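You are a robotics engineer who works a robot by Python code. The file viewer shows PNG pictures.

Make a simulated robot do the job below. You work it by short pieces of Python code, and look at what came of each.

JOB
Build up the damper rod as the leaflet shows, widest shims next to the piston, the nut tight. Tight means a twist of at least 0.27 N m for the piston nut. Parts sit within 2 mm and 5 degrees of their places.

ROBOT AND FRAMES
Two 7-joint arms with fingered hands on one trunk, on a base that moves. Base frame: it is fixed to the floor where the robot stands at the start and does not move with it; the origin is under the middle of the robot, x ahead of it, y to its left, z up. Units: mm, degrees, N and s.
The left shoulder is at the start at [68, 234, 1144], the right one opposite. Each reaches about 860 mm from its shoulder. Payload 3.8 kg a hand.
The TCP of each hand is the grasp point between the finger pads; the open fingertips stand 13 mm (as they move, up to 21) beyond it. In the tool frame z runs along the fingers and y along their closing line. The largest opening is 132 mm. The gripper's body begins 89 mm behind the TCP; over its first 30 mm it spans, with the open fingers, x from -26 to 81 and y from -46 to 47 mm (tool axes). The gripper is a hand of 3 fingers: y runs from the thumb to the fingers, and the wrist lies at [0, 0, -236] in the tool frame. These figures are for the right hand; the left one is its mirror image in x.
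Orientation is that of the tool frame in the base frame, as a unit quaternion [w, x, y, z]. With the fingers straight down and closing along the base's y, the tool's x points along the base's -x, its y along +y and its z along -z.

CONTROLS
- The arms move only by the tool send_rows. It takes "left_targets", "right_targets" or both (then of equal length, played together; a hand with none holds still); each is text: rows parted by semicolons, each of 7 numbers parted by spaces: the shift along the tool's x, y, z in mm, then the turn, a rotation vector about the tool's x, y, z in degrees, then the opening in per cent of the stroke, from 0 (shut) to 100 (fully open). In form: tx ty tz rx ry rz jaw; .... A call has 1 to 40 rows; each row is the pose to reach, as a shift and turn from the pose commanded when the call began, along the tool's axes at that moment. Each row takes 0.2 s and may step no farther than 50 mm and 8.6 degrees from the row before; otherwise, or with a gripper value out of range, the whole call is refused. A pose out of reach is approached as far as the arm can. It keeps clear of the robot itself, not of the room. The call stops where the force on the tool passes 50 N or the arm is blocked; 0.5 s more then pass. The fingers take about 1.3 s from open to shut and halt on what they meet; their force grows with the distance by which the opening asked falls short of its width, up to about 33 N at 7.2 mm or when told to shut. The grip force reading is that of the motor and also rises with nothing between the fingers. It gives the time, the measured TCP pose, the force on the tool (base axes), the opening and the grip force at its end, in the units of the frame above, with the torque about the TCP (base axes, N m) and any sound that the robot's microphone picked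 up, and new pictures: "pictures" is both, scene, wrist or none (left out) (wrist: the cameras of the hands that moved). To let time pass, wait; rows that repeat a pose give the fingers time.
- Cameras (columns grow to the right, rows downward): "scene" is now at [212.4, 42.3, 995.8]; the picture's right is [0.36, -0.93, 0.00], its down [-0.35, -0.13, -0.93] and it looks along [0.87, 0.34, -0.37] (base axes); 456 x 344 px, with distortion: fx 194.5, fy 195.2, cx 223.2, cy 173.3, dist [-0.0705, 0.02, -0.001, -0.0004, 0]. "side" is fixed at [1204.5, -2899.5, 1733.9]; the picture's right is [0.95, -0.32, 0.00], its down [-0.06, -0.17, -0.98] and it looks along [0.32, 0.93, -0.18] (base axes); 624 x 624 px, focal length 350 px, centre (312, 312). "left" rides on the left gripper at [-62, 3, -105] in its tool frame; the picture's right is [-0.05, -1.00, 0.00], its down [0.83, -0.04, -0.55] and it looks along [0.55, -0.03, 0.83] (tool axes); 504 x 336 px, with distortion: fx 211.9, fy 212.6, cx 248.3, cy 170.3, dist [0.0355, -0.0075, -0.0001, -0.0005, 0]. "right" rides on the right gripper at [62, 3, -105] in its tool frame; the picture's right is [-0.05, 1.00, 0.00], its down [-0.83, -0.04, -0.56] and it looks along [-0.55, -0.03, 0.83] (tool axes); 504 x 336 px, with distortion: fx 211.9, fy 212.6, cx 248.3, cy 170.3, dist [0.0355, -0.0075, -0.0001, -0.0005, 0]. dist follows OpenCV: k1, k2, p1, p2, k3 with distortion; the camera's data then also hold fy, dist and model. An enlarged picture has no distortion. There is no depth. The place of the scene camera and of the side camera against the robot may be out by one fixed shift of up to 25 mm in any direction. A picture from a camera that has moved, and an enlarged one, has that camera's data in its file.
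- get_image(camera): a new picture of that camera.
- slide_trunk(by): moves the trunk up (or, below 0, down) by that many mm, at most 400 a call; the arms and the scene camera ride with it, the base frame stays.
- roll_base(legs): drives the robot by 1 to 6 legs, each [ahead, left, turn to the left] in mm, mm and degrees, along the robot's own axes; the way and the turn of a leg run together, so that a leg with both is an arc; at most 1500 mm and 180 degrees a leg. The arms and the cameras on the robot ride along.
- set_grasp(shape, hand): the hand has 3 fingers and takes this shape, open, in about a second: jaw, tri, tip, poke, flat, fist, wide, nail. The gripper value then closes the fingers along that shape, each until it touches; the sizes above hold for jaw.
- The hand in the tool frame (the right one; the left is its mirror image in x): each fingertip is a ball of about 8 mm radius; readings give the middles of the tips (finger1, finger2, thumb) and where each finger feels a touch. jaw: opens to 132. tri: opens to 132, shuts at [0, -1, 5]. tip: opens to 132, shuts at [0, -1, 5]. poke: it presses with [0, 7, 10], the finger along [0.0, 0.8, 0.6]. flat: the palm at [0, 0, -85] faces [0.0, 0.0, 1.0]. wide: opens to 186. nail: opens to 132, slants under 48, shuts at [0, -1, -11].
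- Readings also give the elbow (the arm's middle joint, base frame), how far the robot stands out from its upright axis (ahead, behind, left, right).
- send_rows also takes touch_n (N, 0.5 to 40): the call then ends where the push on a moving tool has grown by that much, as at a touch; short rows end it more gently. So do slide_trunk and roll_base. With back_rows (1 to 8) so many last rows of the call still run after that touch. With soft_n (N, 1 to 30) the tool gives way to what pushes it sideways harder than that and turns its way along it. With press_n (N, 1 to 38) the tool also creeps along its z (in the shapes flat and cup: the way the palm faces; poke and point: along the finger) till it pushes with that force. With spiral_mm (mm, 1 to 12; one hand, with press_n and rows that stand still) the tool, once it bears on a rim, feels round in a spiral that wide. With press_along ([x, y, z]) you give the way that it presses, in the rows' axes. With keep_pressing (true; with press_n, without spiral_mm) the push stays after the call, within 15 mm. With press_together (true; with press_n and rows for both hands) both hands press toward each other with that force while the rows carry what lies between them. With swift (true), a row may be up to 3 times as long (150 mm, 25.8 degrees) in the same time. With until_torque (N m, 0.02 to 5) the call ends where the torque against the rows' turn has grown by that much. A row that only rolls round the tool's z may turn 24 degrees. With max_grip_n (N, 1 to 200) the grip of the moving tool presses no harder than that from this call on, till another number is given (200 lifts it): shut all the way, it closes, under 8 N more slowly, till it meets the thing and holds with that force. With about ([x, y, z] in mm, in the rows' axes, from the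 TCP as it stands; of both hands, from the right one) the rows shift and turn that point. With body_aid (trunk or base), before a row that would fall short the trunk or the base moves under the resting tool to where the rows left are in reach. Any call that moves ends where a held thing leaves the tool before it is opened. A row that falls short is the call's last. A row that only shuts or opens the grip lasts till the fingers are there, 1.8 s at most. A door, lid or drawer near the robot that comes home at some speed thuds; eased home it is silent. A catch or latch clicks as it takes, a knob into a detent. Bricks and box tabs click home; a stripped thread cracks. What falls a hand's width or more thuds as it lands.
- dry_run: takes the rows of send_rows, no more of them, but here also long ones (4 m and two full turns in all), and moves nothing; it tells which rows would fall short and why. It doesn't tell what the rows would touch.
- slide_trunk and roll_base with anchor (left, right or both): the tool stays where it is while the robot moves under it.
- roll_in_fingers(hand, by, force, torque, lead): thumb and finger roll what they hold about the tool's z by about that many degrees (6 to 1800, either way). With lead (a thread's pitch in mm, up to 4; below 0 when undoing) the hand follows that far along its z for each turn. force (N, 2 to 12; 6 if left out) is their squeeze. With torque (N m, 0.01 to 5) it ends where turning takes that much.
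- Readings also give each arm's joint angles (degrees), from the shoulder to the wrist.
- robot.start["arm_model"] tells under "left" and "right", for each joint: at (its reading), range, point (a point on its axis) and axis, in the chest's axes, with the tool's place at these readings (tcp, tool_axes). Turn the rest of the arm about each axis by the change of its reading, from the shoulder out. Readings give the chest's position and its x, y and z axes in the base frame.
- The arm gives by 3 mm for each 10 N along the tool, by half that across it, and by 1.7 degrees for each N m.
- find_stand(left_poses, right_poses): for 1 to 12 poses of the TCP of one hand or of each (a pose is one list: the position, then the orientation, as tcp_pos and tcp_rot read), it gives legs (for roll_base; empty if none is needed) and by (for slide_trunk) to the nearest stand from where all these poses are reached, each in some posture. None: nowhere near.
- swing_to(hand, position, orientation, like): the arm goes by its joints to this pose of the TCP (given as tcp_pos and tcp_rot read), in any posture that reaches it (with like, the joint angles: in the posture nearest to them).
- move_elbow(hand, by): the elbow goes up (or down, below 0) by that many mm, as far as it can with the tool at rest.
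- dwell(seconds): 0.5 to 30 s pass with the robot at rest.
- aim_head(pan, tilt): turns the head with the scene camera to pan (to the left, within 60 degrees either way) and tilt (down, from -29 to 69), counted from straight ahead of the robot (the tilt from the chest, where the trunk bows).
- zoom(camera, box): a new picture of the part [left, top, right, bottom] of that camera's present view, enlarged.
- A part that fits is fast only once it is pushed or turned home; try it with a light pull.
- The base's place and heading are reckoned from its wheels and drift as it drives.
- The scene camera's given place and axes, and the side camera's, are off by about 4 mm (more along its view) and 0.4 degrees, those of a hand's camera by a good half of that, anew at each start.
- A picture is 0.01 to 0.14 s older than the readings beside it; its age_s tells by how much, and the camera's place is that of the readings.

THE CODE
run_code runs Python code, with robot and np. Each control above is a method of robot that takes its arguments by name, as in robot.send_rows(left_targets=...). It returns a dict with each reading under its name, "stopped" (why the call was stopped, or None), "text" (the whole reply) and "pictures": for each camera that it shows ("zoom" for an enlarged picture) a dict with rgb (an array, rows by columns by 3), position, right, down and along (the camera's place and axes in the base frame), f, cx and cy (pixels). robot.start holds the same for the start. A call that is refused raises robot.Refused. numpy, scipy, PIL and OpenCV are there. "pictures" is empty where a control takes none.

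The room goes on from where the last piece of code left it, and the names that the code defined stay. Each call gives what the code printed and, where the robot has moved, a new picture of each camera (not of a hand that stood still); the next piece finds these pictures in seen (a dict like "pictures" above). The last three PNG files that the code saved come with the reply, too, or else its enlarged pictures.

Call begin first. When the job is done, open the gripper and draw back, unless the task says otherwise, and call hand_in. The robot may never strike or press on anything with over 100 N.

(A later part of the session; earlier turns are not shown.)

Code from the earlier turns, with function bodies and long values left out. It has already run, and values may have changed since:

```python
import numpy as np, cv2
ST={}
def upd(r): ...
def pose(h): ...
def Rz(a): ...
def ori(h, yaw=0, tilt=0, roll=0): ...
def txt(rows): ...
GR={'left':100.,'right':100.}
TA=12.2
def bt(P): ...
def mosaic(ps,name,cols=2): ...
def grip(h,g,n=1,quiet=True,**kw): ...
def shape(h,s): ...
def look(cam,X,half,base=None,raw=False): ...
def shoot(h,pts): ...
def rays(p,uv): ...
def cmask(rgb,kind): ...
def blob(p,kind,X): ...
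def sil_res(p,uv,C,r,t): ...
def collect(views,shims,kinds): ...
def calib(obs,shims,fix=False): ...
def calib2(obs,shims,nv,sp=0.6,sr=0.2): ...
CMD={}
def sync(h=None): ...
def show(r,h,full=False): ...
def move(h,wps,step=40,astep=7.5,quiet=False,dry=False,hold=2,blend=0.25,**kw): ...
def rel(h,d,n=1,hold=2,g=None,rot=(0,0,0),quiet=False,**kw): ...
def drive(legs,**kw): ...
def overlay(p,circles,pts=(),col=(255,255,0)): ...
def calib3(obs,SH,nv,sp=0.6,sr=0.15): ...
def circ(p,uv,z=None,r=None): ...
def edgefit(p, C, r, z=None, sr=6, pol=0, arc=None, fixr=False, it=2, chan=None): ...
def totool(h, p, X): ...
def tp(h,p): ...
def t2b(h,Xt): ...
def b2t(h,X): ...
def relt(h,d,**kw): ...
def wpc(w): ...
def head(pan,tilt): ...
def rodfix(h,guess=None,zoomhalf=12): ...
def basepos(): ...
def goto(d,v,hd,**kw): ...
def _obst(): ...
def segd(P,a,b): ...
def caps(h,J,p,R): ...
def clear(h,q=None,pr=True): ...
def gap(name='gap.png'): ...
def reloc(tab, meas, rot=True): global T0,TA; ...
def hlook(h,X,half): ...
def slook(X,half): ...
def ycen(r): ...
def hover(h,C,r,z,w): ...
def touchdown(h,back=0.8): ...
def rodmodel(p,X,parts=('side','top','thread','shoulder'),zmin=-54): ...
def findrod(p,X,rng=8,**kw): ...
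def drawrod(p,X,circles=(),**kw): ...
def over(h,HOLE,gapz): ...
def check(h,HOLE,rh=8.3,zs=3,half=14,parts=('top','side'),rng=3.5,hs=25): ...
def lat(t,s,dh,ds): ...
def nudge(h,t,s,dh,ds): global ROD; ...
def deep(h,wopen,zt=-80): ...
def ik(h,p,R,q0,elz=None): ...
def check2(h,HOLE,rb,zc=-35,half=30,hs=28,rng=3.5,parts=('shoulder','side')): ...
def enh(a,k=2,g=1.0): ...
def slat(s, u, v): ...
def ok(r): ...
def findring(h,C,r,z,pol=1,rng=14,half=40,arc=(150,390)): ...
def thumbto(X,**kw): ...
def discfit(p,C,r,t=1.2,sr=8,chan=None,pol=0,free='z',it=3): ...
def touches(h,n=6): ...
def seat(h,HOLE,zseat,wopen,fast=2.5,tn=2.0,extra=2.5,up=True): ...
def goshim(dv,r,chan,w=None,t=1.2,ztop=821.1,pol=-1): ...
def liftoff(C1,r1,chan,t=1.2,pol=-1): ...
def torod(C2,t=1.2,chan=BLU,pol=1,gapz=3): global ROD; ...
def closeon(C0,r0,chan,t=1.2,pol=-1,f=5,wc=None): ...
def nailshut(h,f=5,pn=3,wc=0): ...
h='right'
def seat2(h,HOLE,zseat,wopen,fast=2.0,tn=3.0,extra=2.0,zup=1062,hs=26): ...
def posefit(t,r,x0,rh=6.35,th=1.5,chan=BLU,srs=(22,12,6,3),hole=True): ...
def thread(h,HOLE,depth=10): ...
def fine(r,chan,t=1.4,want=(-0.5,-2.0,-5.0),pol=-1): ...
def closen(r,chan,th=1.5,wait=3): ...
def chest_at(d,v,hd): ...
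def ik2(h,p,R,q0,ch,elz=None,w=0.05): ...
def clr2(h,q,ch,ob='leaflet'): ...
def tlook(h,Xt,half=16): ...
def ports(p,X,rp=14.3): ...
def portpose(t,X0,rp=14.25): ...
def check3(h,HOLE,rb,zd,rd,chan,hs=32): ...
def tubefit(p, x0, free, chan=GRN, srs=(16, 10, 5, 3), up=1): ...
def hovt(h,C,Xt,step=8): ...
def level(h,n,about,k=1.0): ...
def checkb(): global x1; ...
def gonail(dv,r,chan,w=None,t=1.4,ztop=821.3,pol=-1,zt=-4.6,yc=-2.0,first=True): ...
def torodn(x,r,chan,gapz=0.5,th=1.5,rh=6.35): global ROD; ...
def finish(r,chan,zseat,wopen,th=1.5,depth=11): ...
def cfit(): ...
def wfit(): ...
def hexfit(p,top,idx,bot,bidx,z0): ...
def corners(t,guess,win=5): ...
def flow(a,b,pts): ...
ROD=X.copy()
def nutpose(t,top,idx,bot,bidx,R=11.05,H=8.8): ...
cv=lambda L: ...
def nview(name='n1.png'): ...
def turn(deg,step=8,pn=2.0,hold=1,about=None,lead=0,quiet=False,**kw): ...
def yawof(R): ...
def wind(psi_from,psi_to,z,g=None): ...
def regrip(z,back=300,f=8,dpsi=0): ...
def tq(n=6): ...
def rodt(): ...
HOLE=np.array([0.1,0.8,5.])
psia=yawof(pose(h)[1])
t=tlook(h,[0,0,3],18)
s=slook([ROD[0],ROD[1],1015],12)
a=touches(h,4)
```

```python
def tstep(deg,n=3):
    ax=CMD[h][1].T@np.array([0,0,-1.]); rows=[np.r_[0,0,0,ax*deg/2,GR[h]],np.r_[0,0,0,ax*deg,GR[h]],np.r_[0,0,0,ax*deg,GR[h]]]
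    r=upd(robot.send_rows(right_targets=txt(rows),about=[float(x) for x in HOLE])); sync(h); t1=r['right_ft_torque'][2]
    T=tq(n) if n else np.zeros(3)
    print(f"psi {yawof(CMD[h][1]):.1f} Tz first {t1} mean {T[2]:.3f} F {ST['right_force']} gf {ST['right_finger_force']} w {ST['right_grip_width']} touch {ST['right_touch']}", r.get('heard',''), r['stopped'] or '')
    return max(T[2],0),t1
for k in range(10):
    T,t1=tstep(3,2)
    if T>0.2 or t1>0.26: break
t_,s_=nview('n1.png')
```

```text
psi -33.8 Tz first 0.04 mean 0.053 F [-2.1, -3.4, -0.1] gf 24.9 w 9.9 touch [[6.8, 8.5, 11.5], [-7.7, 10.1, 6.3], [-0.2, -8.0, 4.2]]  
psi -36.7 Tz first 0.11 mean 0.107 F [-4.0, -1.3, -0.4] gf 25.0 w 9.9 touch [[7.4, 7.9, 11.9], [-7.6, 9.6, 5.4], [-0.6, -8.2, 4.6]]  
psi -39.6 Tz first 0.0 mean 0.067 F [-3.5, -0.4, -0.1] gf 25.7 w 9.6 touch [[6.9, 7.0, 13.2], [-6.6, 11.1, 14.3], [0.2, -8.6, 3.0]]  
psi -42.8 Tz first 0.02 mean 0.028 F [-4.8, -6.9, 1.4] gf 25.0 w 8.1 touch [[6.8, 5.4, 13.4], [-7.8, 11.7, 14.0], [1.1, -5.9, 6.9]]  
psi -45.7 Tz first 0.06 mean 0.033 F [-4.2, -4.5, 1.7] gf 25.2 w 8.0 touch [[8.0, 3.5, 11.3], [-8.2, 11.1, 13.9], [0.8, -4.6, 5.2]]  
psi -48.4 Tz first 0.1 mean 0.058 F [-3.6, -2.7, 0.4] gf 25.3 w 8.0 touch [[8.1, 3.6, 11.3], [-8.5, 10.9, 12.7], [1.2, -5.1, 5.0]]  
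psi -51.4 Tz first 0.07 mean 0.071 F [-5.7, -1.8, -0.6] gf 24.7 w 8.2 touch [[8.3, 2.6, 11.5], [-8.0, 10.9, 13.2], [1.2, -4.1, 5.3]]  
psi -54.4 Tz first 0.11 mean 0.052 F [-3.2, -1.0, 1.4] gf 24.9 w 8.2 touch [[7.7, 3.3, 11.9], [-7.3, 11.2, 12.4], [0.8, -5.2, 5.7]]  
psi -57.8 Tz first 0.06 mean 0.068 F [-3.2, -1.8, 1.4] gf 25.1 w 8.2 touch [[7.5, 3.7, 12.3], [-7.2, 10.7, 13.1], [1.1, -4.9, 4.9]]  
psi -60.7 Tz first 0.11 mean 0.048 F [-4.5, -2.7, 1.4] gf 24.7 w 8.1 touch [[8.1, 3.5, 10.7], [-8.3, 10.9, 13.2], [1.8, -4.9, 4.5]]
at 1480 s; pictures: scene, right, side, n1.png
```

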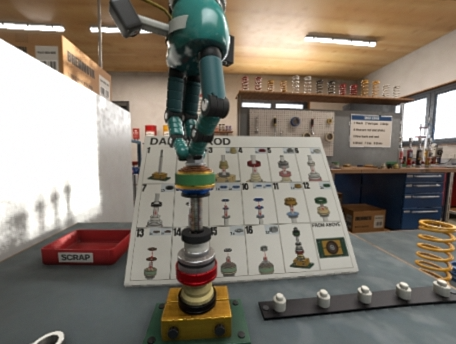

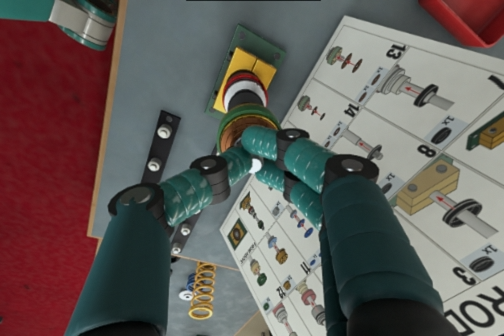

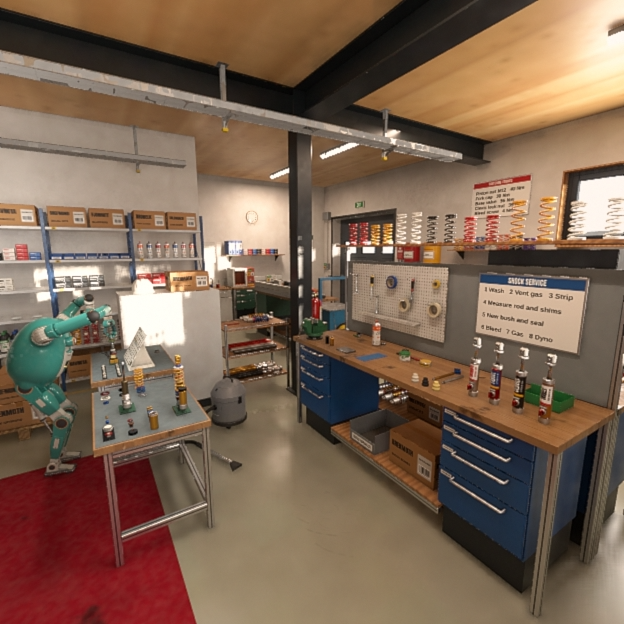

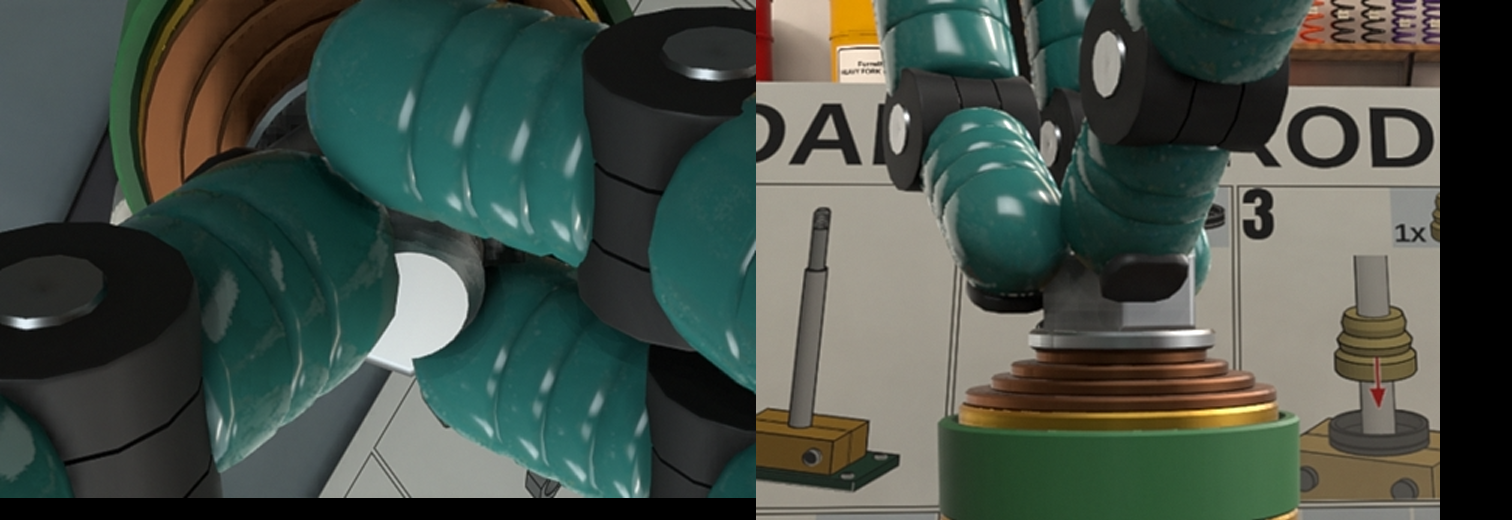

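```python
grip(h,wpc(30),n=3); print(pose(h)[0]); ok(rel(h,[0,0,30],n=5,touch_n=4,quiet=True))
psi0=yawof(CMD[h][1]); NT=np.array([0,0.8,0.]); wind(psi0,8,1058)
s=slook([ROD[0],ROD[1],1012],12); t=tlook(h,b2t(h,[ROD[0],ROD[1],1015]),18); mosaic([enh(t['rgb'],2)[:,150:850],enh(s['rgb'],2)[:664,100:800]],'n0.png')
ims=[]
for sh in ('tri','tip','nail','jaw'):
    shape(h,sh); grip(h,wpc(14),n=3); print(sh,ST['right_fingertips'],ST['right_grip_width']); ims.append(slook(t2b(h,[0,0,-12]),36))
mosaic(ims,'n1.png',2)
```

```text
[ 531.4  290.2 1021.9]
stop=None p=[ 537.6  290.1 1055.5] F=[0.04, 0.14, -0.13] T=[0.04, -0.01, -0.03] w=30.1 gf=0.1
tri [[11.7, 14.4, 5.0], [-12.0, 13.9, 4.5], [-0.2, -16.0, 4.4]] 15.5
tip [[12.3, 15.6, 5.5], [-12.0, 14.8, 5.4], [-0.2, -15.6, 2.8]] 15.1
nail [[12.1, 14.7, -10.0], [-12.0, 15.1, -11.4], [0.8, -15.6, -11.7]] 14.5
jaw [[12.3, 15.3, 5.8], [-11.3, 14.2, 5.3], [0.6, -15.9, 4.3]] 14.0
at 1504 s; pictures: scene, right, side, n0.png, n1.png
```

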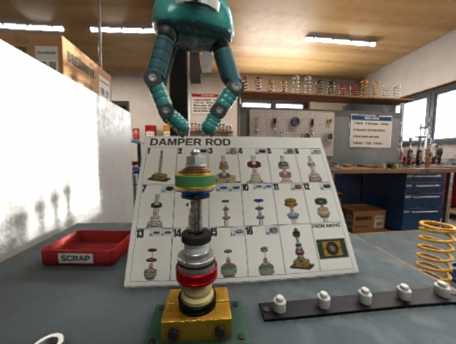

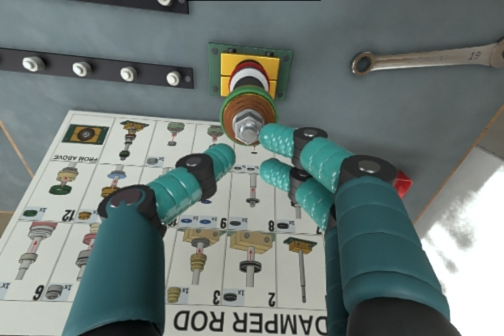

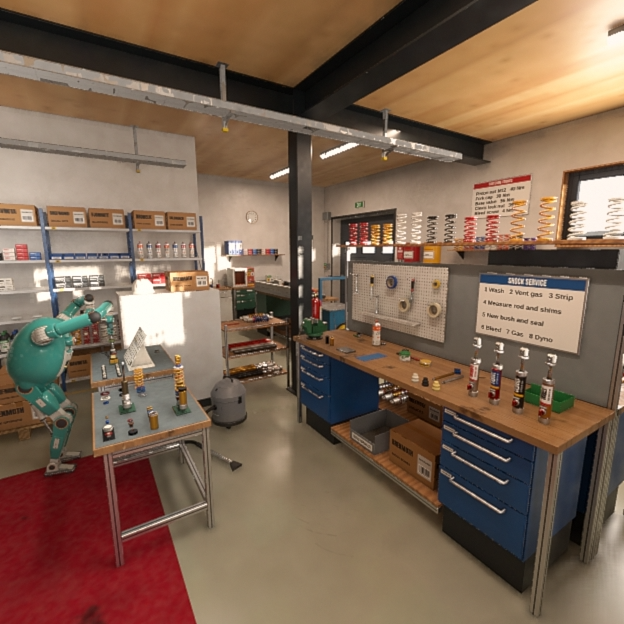

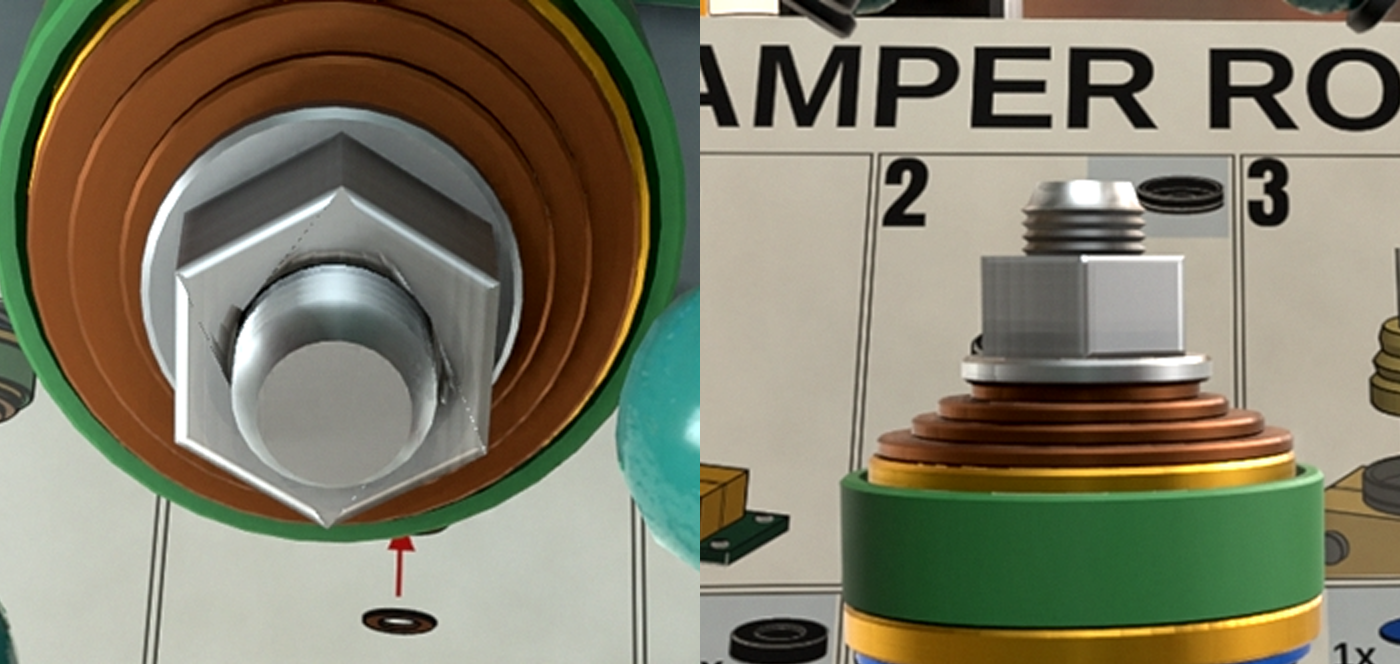

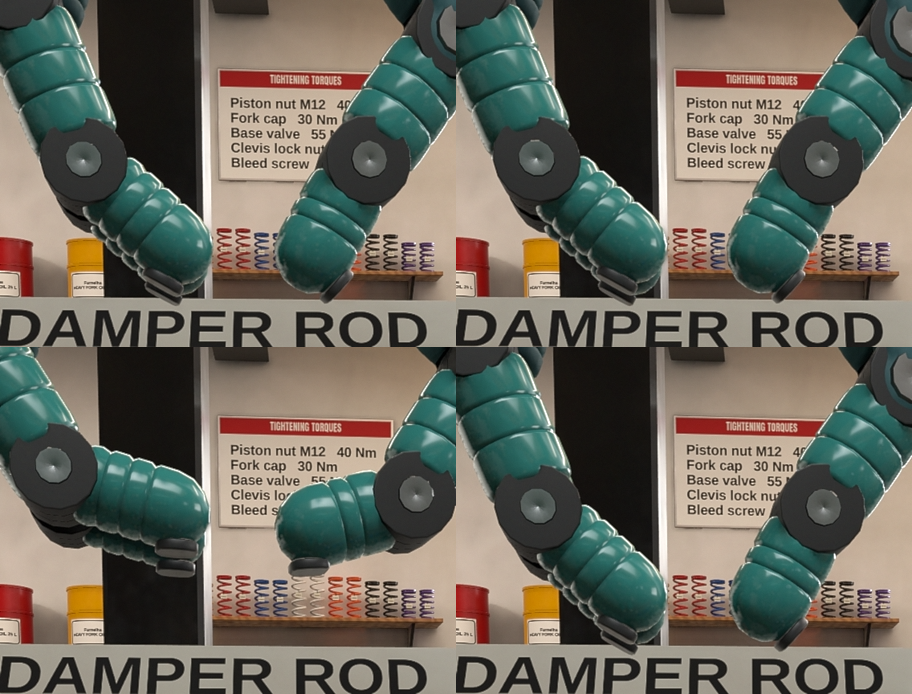

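```python
shape(h,'nail'); grip(h,wpc(27),n=3)
t1=hlook(h,ROD-[0,0,10],20); X,sc=findrod(t1,[ROD[0],ROD[1],1025.0],rng=4,parts=('top',)); print(bt(X),sc,b2t(h,X))
R=ori('right',TA+3); NT=np.array([0,-1.0,0.])
ok(move(h,[(np.array([X[0],X[1],1030])-R@NT,R,None)],step=7,hold=0,touch_n=4,quiet=True,blend=0))
ok(rel(h,[0,0,1008.0-CMD[h][0][2]],n=10,touch_n=3))
def v2(name,zs=(-17.5,-10)):
    t=tlook(h,[0,-1,-10],18); s=slook([ROD[0],ROD[1],1013],12)
    mosaic([enh(overlay(t,[],[np.array([0,-1,z]) for z in zs]),2)[:,150:850],enh(s['rgb'],2)[:664,100:800]],name); return t,s
t_,s_=v2('n0.png')
```

```text
[ 168.35  414.7  1025.  ] 0.57 [ 5.26 -0.04 32.37]
stop=None p=[ 531.3  289.8 1005.4] F=[-0.01, 0.12, 0.0] T=[0.01, -0.01, -0.01] w=27.6 gf=0.0
at 1512 s; pictures: scene, right, side, n0.png
```

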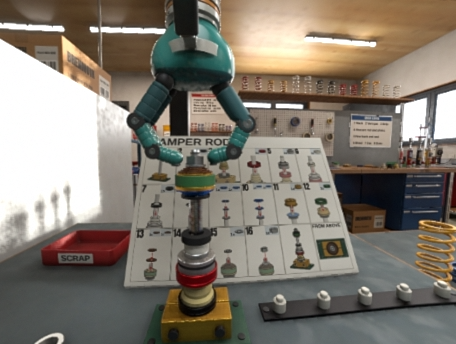

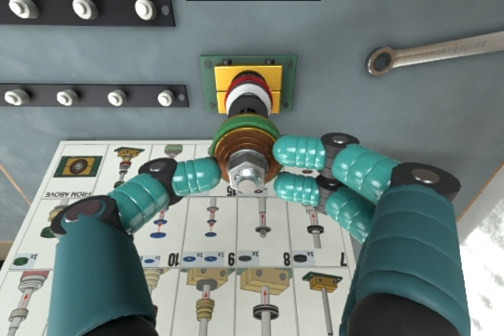

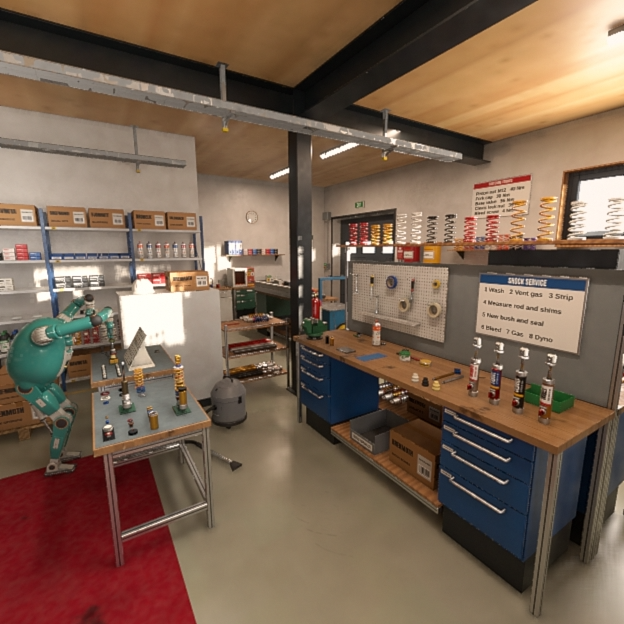

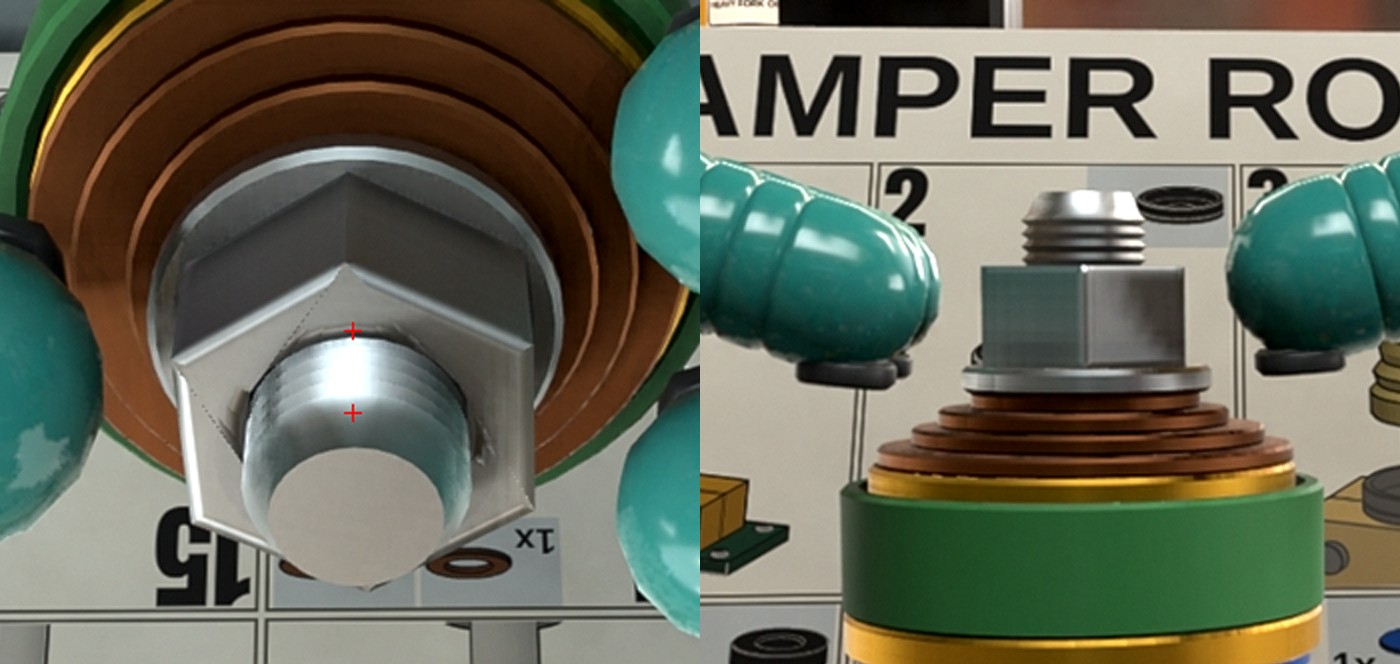

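```python
ok(relt(h,[-3.7,0.1,-1.8],rot=Rz(TA+3)@np.array([1.3,0,0]),n=2,quiet=True))
t_,s_=v2('n0.png',zs=(-18.8,-11.5))
```

```text
at 1513 s; pictures: scene, right, side, n0.png
```

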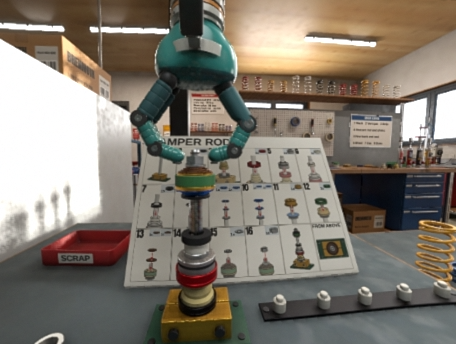

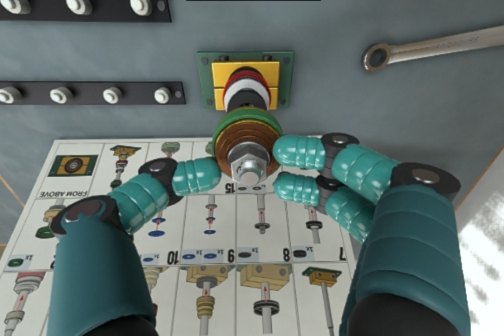

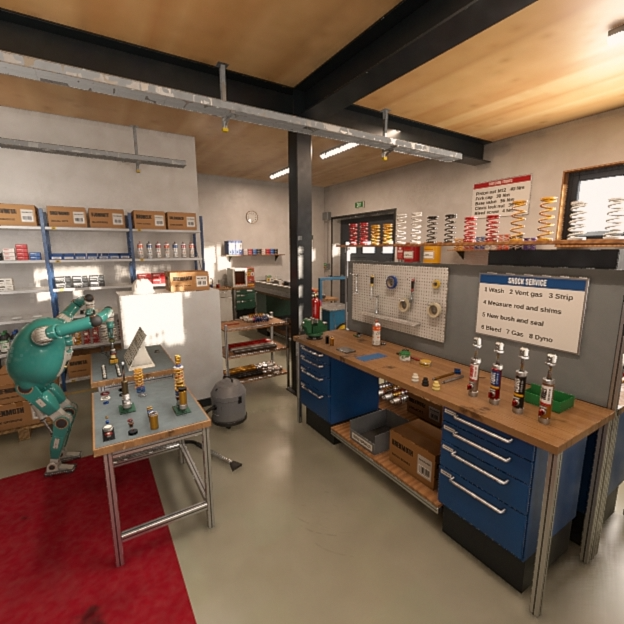

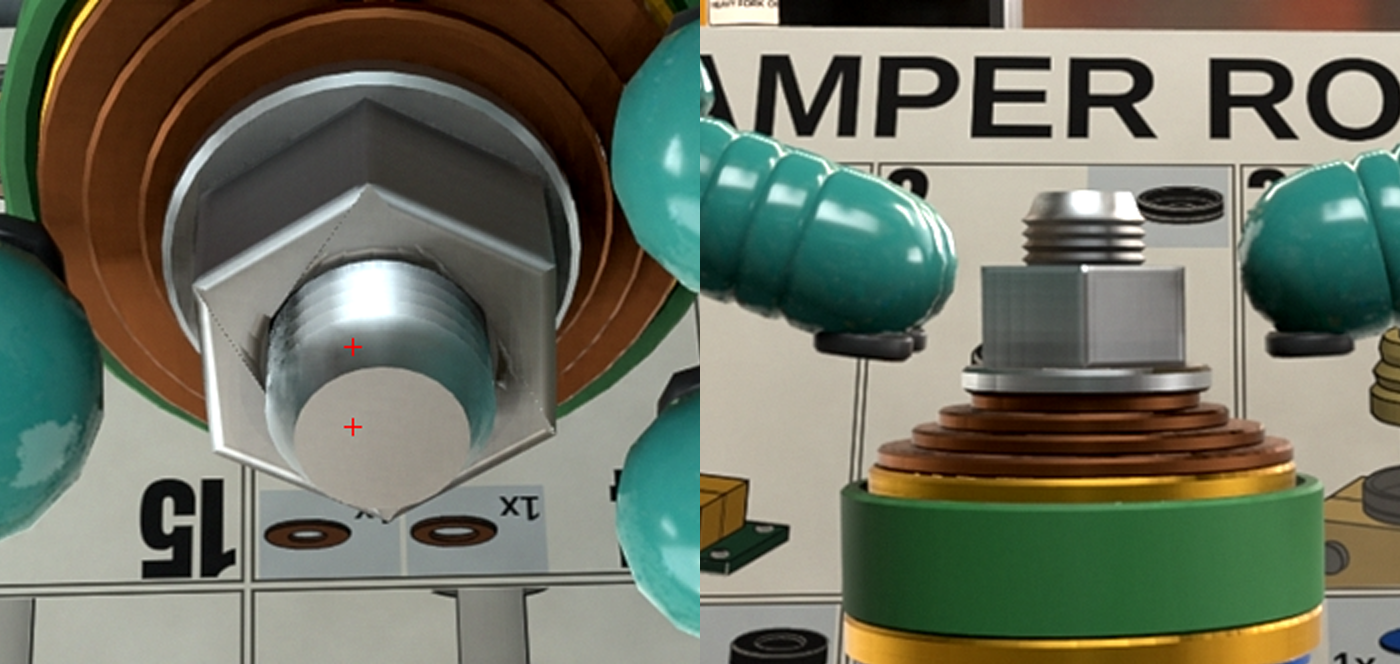

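```python
ok(relt(h,[-0.2,0.7,0.3],quiet=True))
r=grip(h,0,n=4,max_grip_n=10); print(touches(h,3).ravel(),ST['right_mean force'],ST['right_finger_force'],ST['right_fingertips'])
t_,s_=v2('n0.png',zs=(-18.8,-11.5))
r=grip(h,0,n=6,max_grip_n=24); print(touches(h,4).ravel(),ST['right_mean force'],ST['right_finger_force'],ST['right_fingertips'])
t_,s_=v2('n1.png',zs=(-18.8,-11.5)); HOLE=np.array([0,-0.3,-6.]); print(tq(6).round(3))
```

```text
[  7.23   8.3   -5.    -5.97   5.67  -6.87  -0.23  -9.8  -11.03] [-0.39, 0.89, 0.42] 7.6 [[11.9, 13.0, -11.0], [-12.0, 11.5, -10.8], [-0.1, -17.4, -11.6]]
[  7.22   8.05  -3.55  -7.28   6.08  -5.27  -0.4  -10.27  -9.88] [-0.4, 0.2, 0.28] 16.4 [[11.9, 13.0, -11.0], [-12.0, 11.5, -10.8], [-0.5, -15.9, -11.5]]
[0.06 0.02 0.01]
at 1523 s; pictures: scene, right, side, n0.png, n1.png
```

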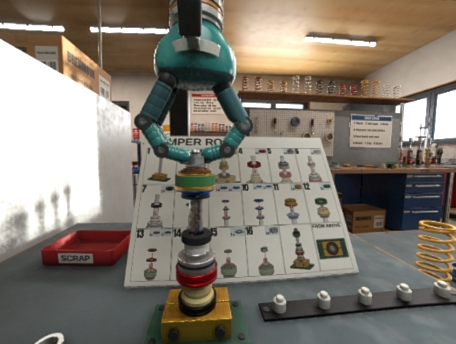

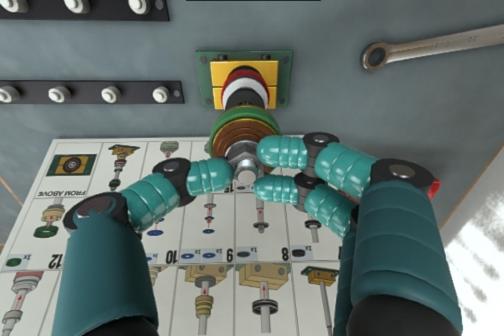

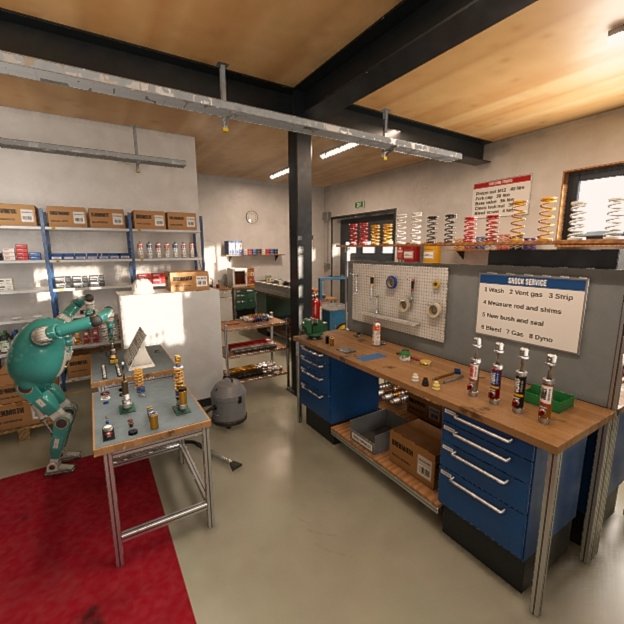

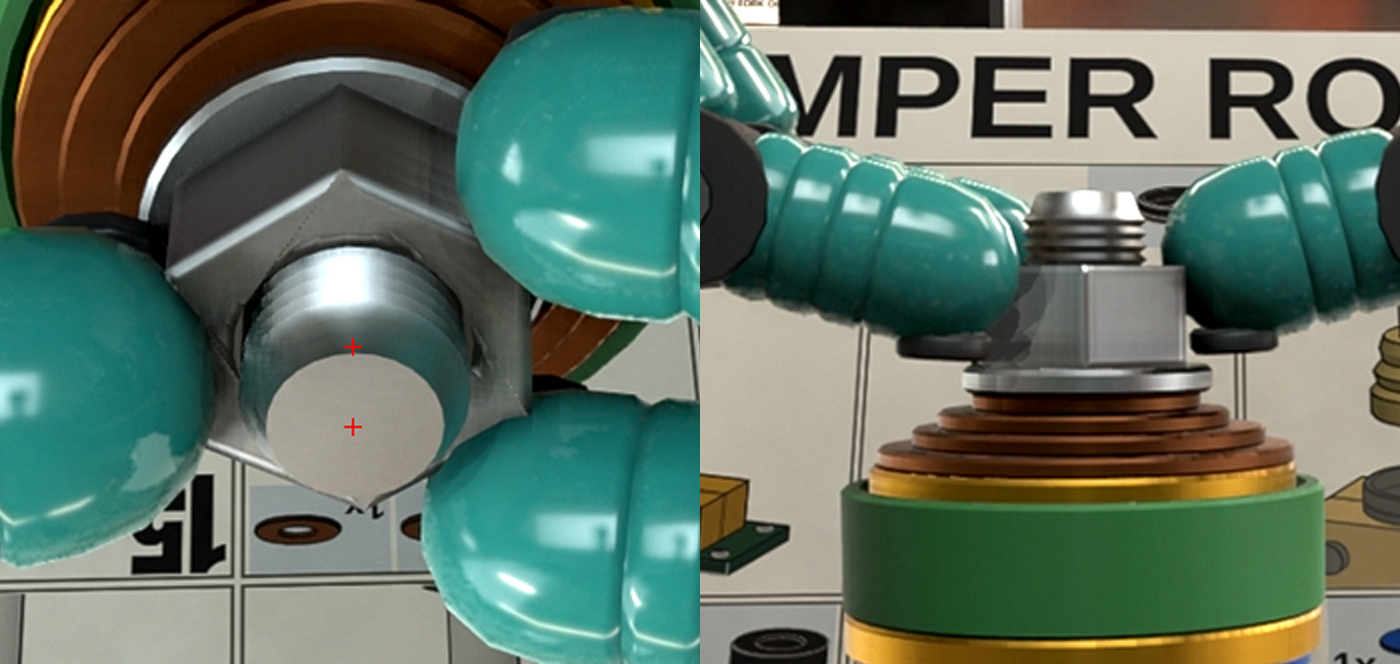

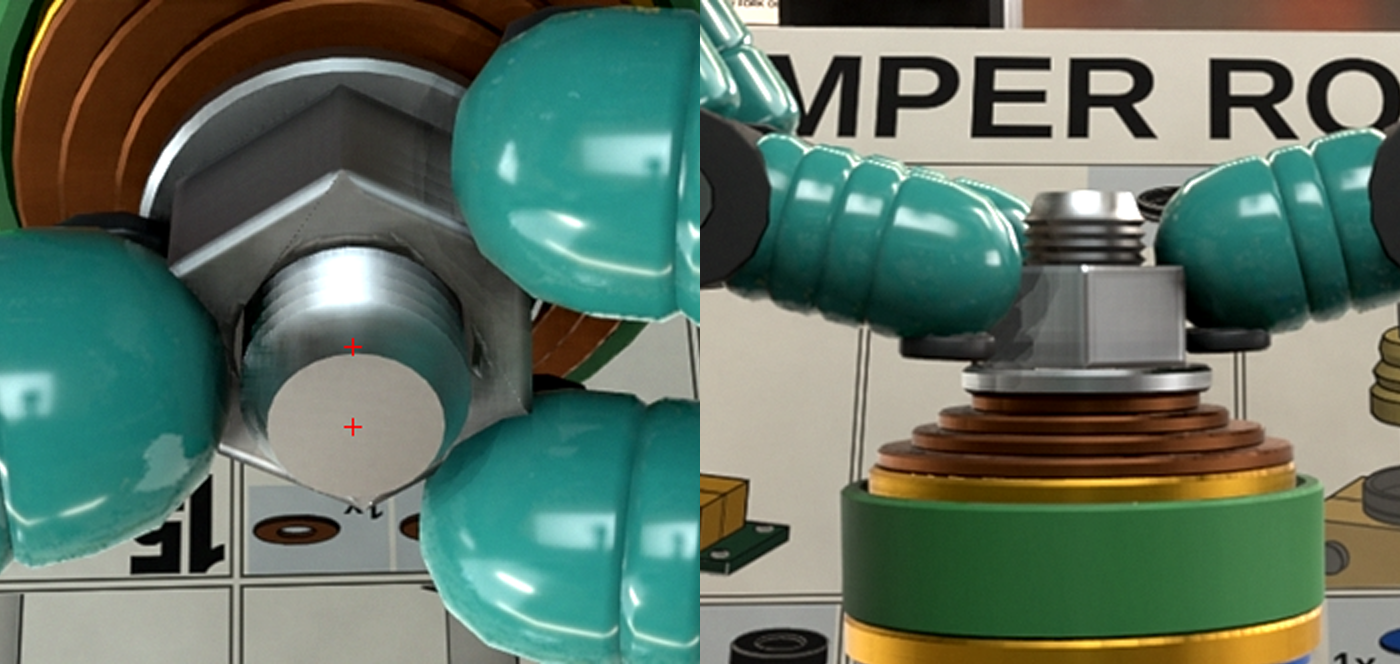

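```python
for k in range(14):
    T,t1=tstep(3,2)
    if T>0.24 or t1>0.3: break
t_,s_=v2('n1.png',zs=(-18.8,-11.5))
```

```text
psi 0.2 Tz first 0.12 mean 0.065 F [0.0, 0.7, -0.3] gf 24.0 w 9.3 touch [[7.2, 8.4, -4.3], [-6.5, 4.5, -4.5], [1.1, -10.0, -8.4]]  
psi -2.8 Tz first 0.06 mean 0.059 F [1.7, 0.1, -0.8] gf 24.6 w 9.3 touch [[6.2, 8.0, -4.2], [-6.8, 5.1, -4.3], [0.9, -9.4, -9.8]]  
psi -6.0 Tz first 0.09 mean 0.040 F [-0.2, 0.1, -0.5] gf 24.3 w 9.3 touch [[7.2, 8.0, -4.6], [-6.8, 4.6, -3.8], [0.4, -10.0, -9.3]]  
psi -9.1 Tz first 0.09 mean 0.075 F [-0.1, -0.7, 1.0] gf 24.1 w 9.2 touch [[6.7, 9.4, -4.4], [-8.1, 4.7, -4.6], [1.3, -10.0, -8.3]]  
psi -12.2 Tz first 0.1 mean 0.055 F [-0.1, -0.3, 0.4] gf 24.3 w 9.2 touch [[7.0, 8.0, -4.8], [-7.0, 4.8, -4.1], [1.4, -9.7, -8.5]]  
psi -15.2 Tz first 0.06 mean 0.051 F [-2.4, -1.1, -0.4] gf 23.8 w 9.2 touch [[6.7, 7.7, -3.6], [-7.0, 4.9, -4.5], [1.1, -9.7, -9.2]]  
psi -17.8 Tz first 0.06 mean 0.070 F [0.4, -0.2, -0.2] gf 24.2 w 9.2 touch [[7.3, 7.7, -4.0], [-7.4, 5.5, -4.1], [1.5, -9.8, -9.7]]  
psi -20.9 Tz first 0.09 mean 0.065 F [-0.4, 0.2, 0.0] gf 24.2 w 9.2 touch [[7.5, 7.6, -4.0], [-7.3, 5.5, -4.0], [0.6, -10.3, -7.8]]  
psi -24.1 Tz first 0.07 mean 0.045 F [0.4, -0.6, -0.3] gf 24.1 w 9.1 touch [[7.5, 8.0, -4.2], [-7.3, 5.6, -3.9], [1.7, -9.7, -8.3]]  
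psi -27.1 Tz first 0.12 mean 0.055 F [-0.9, 0.1, 0.2] gf 24.1 w 9.0 touch [[6.6, 8.3, -4.1], [-7.0, 5.1, -3.8], [1.1, -9.8, -8.5]]  
psi -29.9 Tz first 0.1 mean 0.060 F [0.1, 0.4, 0.0] gf 24.2 w 8.7 touch [[7.2, 7.9, -3.7], [-7.3, 4.4, -4.1], [1.8, -10.5, -7.8]]  
psi -33.2 Tz first 0.08 mean 0.071 F [-3.1, -0.3, 0.3] gf 24.0 w 8.7 touch [[6.8, 8.4, -3.7], [-7.4, 5.2, -4.5], [0.9, -9.9, -9.3]]  
psi -36.1 Tz first 0.09 mean 0.076 F [-3.2, -1.0, 0.4] gf 23.9 w 8.7 touch [[7.4, 8.1, -4.4], [-7.4, 5.0, -3.7], [1.4, -10.3, -9.5]]  
psi -38.9 Tz first 0.11 mean 0.095 F [0.1, 0.0, -0.4] gf 24.2 w 8.7 touch [[6.9, 7.8, -3.9], [-7.3, 5.0, -4.0], [0.9, -10.4, -9.2]]
at 1548 s; pictures: scene, right, side, n1.png
```

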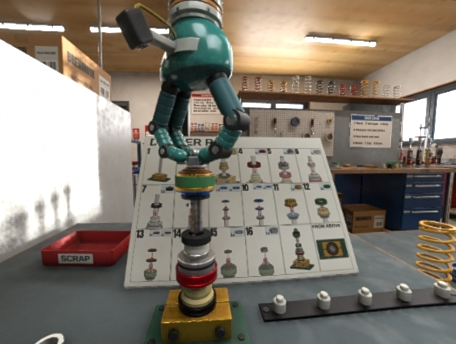

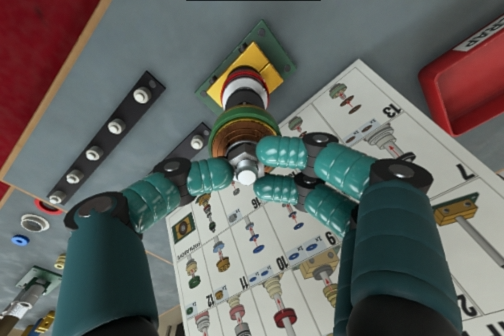

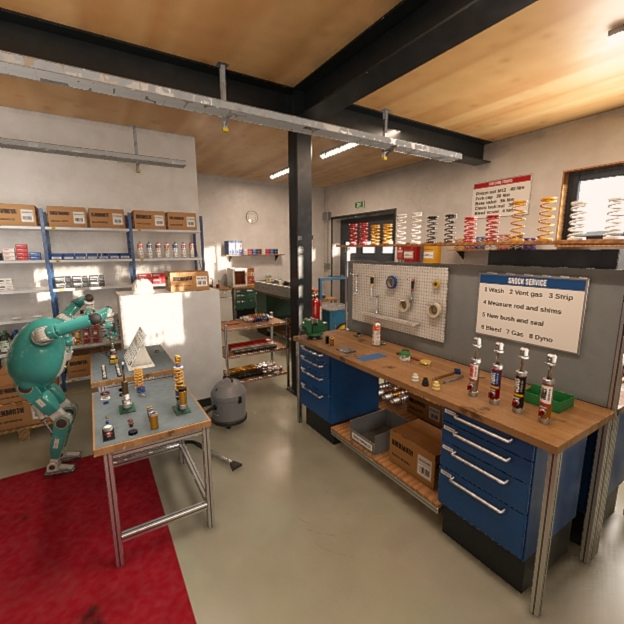

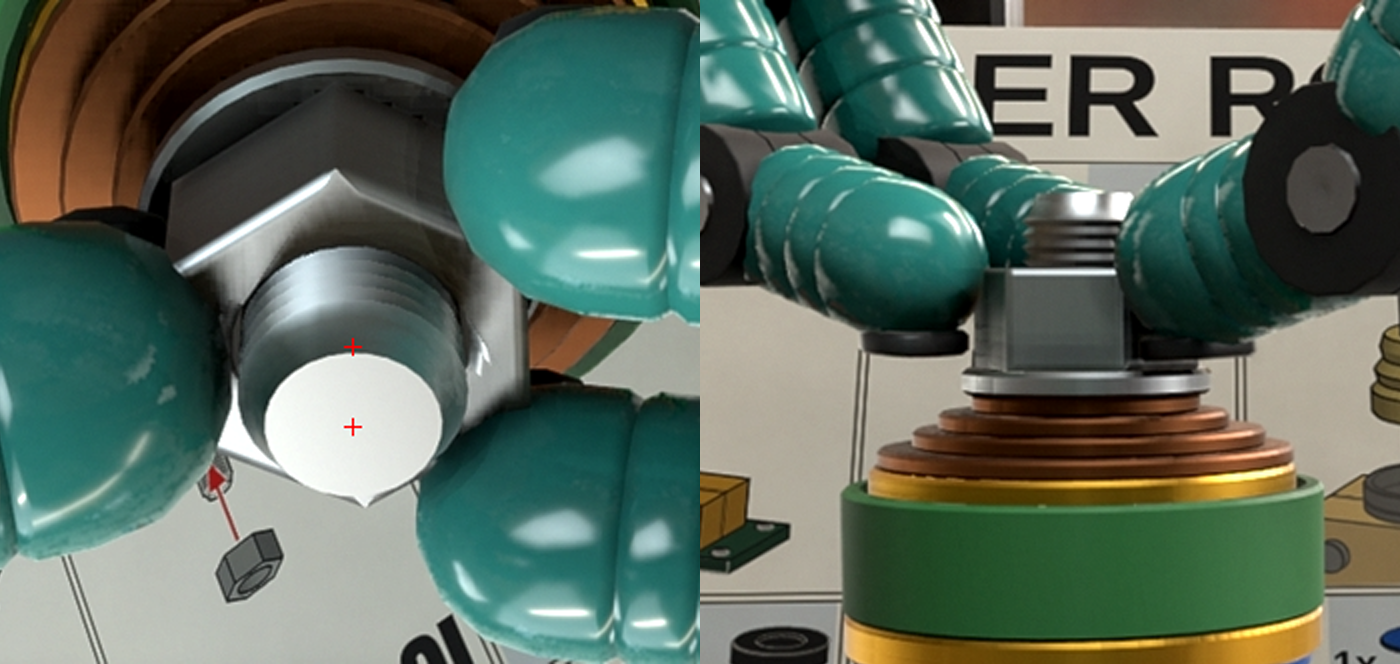

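```python
for k in range(16):
    T,t1=tstep(4,2)
    if T>0.22 or t1>0.28: break
t_,s_=v2('n1.png',zs=(-18.8,-11.5)); print(ST['right_joint angles'])
```

```text
psi -42.9 Tz first 0.06 mean 0.075 F [-0.6, -0.3, 0.0] gf 24.3 w 8.7 touch [[7.7, 8.3, -4.2], [-7.3, 5.3, -3.7], [2.3, -10.0, -8.8]]  
psi -47.0 Tz first 0.13 mean 0.090 F [-1.8, -2.2, 0.9] gf 24.1 w 8.7 touch [[6.9, 7.4, -4.3], [-6.6, 4.8, -3.4], [2.7, -9.9, -9.0]]  
psi -51.0 Tz first 0.12 mean 0.110 F [-0.1, -0.6, 0.0] gf 24.0 w 8.7 touch [[6.6, 8.4, -4.1], [-6.9, 5.6, -4.2], [0.9, -10.4, -7.8]]  
psi -55.0 Tz first 0.14 mean 0.104 F [0.7, -2.9, 1.5] gf 23.9 w 8.7 touch [[7.2, 6.6, -4.1], [-7.0, 5.0, -3.1], [1.6, -10.0, -8.7]]  
psi -58.9 Tz first 0.12 mean 0.095 F [0.4, -0.3, -0.7] gf 23.9 w 8.7 touch [[8.0, 7.1, -4.0], [-7.2, 4.9, -4.2], [2.3, -10.1, -9.2]]  
psi -62.9 Tz first 0.1 mean 0.100 F [-0.4, 0.2, 0.0] gf 23.8 w 8.7 touch [[7.1, 6.9, -3.8], [-7.2, 5.5, -3.7], [1.5, -9.4, -9.3]]  
psi -67.0 Tz first 0.14 mean 0.074 F [2.4, -1.9, -0.6] gf 24.2 w 8.6 touch [[7.3, 7.2, -4.0], [-7.2, 4.7, -4.3], [2.1, -10.0, -9.6]]  
psi -70.9 Tz first 0.15 mean 0.094 F [2.3, -2.0, 0.5] gf 23.8 w 8.6 touch [[7.0, 7.3, -2.8], [-6.9, 5.4, -4.6], [2.4, -9.9, -8.4]]  
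psi -75.0 Tz first 0.18 mean 0.095 F [0.5, 0.6, -0.1] gf 23.8 w 8.6 touch [[8.0, 7.6, -3.3], [-6.8, 4.7, -4.5], [1.8, -10.2, -8.7]]  
psi -78.7 Tz first 0.15 mean 0.075 F [0.3, -1.2, -0.1] gf 23.8 w 8.6 touch [[7.5, 6.6, -4.2], [-6.7, 5.2, -3.9], [1.8, -10.0, -8.1]]  
psi -83.0 Tz first 0.15 mean 0.099 F [0.8, -3.3, 0.3] gf 23.6 w 8.6 touch [[6.9, 6.6, -4.2], [-7.4, 4.6, -4.3], [2.6, -10.1, -7.5]]  
psi -86.9 Tz first 0.13 mean 0.089 F [0.0, -3.4, 0.3] gf 24.3 w 8.6 touch [[6.5, 7.8, -4.0], [-7.5, 5.9, -4.2], [1.7, -10.1, -7.6]]  
psi -90.9 Tz first 0.16 mean 0.089 F [-2.7, -4.0, 2.3] gf 23.9 w 8.6 touch [[7.4, 7.7, -3.9], [-7.2, 5.1, -3.9], [1.6, -9.9, -7.7]]  
psi -94.7 Tz first 0.19 mean 0.100 F [-3.5, -1.4, -0.6] gf 23.6 w 8.5 touch [[6.8, 6.9, -4.3], [-7.4, 5.2, -4.3], [1.7, -10.7, -7.9]]  
psi -99.1 Tz first 0.12 mean 0.100 F [0.9, -0.3, -0.2] gf 24.4 w 8.4 touch [[7.3, 6.9, -4.0], [-6.9, 6.2, -4.6], [2.1, -9.9, -7.5]]  
psi -102.9 Tz first 0.19 mean 0.115 F [0.5, -0.4, 1.3] gf 23.6 w 8.5 touch [[6.8, 7.0, -4.1], [-6.9, 5.7, -3.4], [2.7, -9.9, -8.0]]  
[129.2, 32.5, -81.9, 90.7, 109.6, -86.7, 87.6]
at 1575 s; pictures: scene, right, side, n1.png
```

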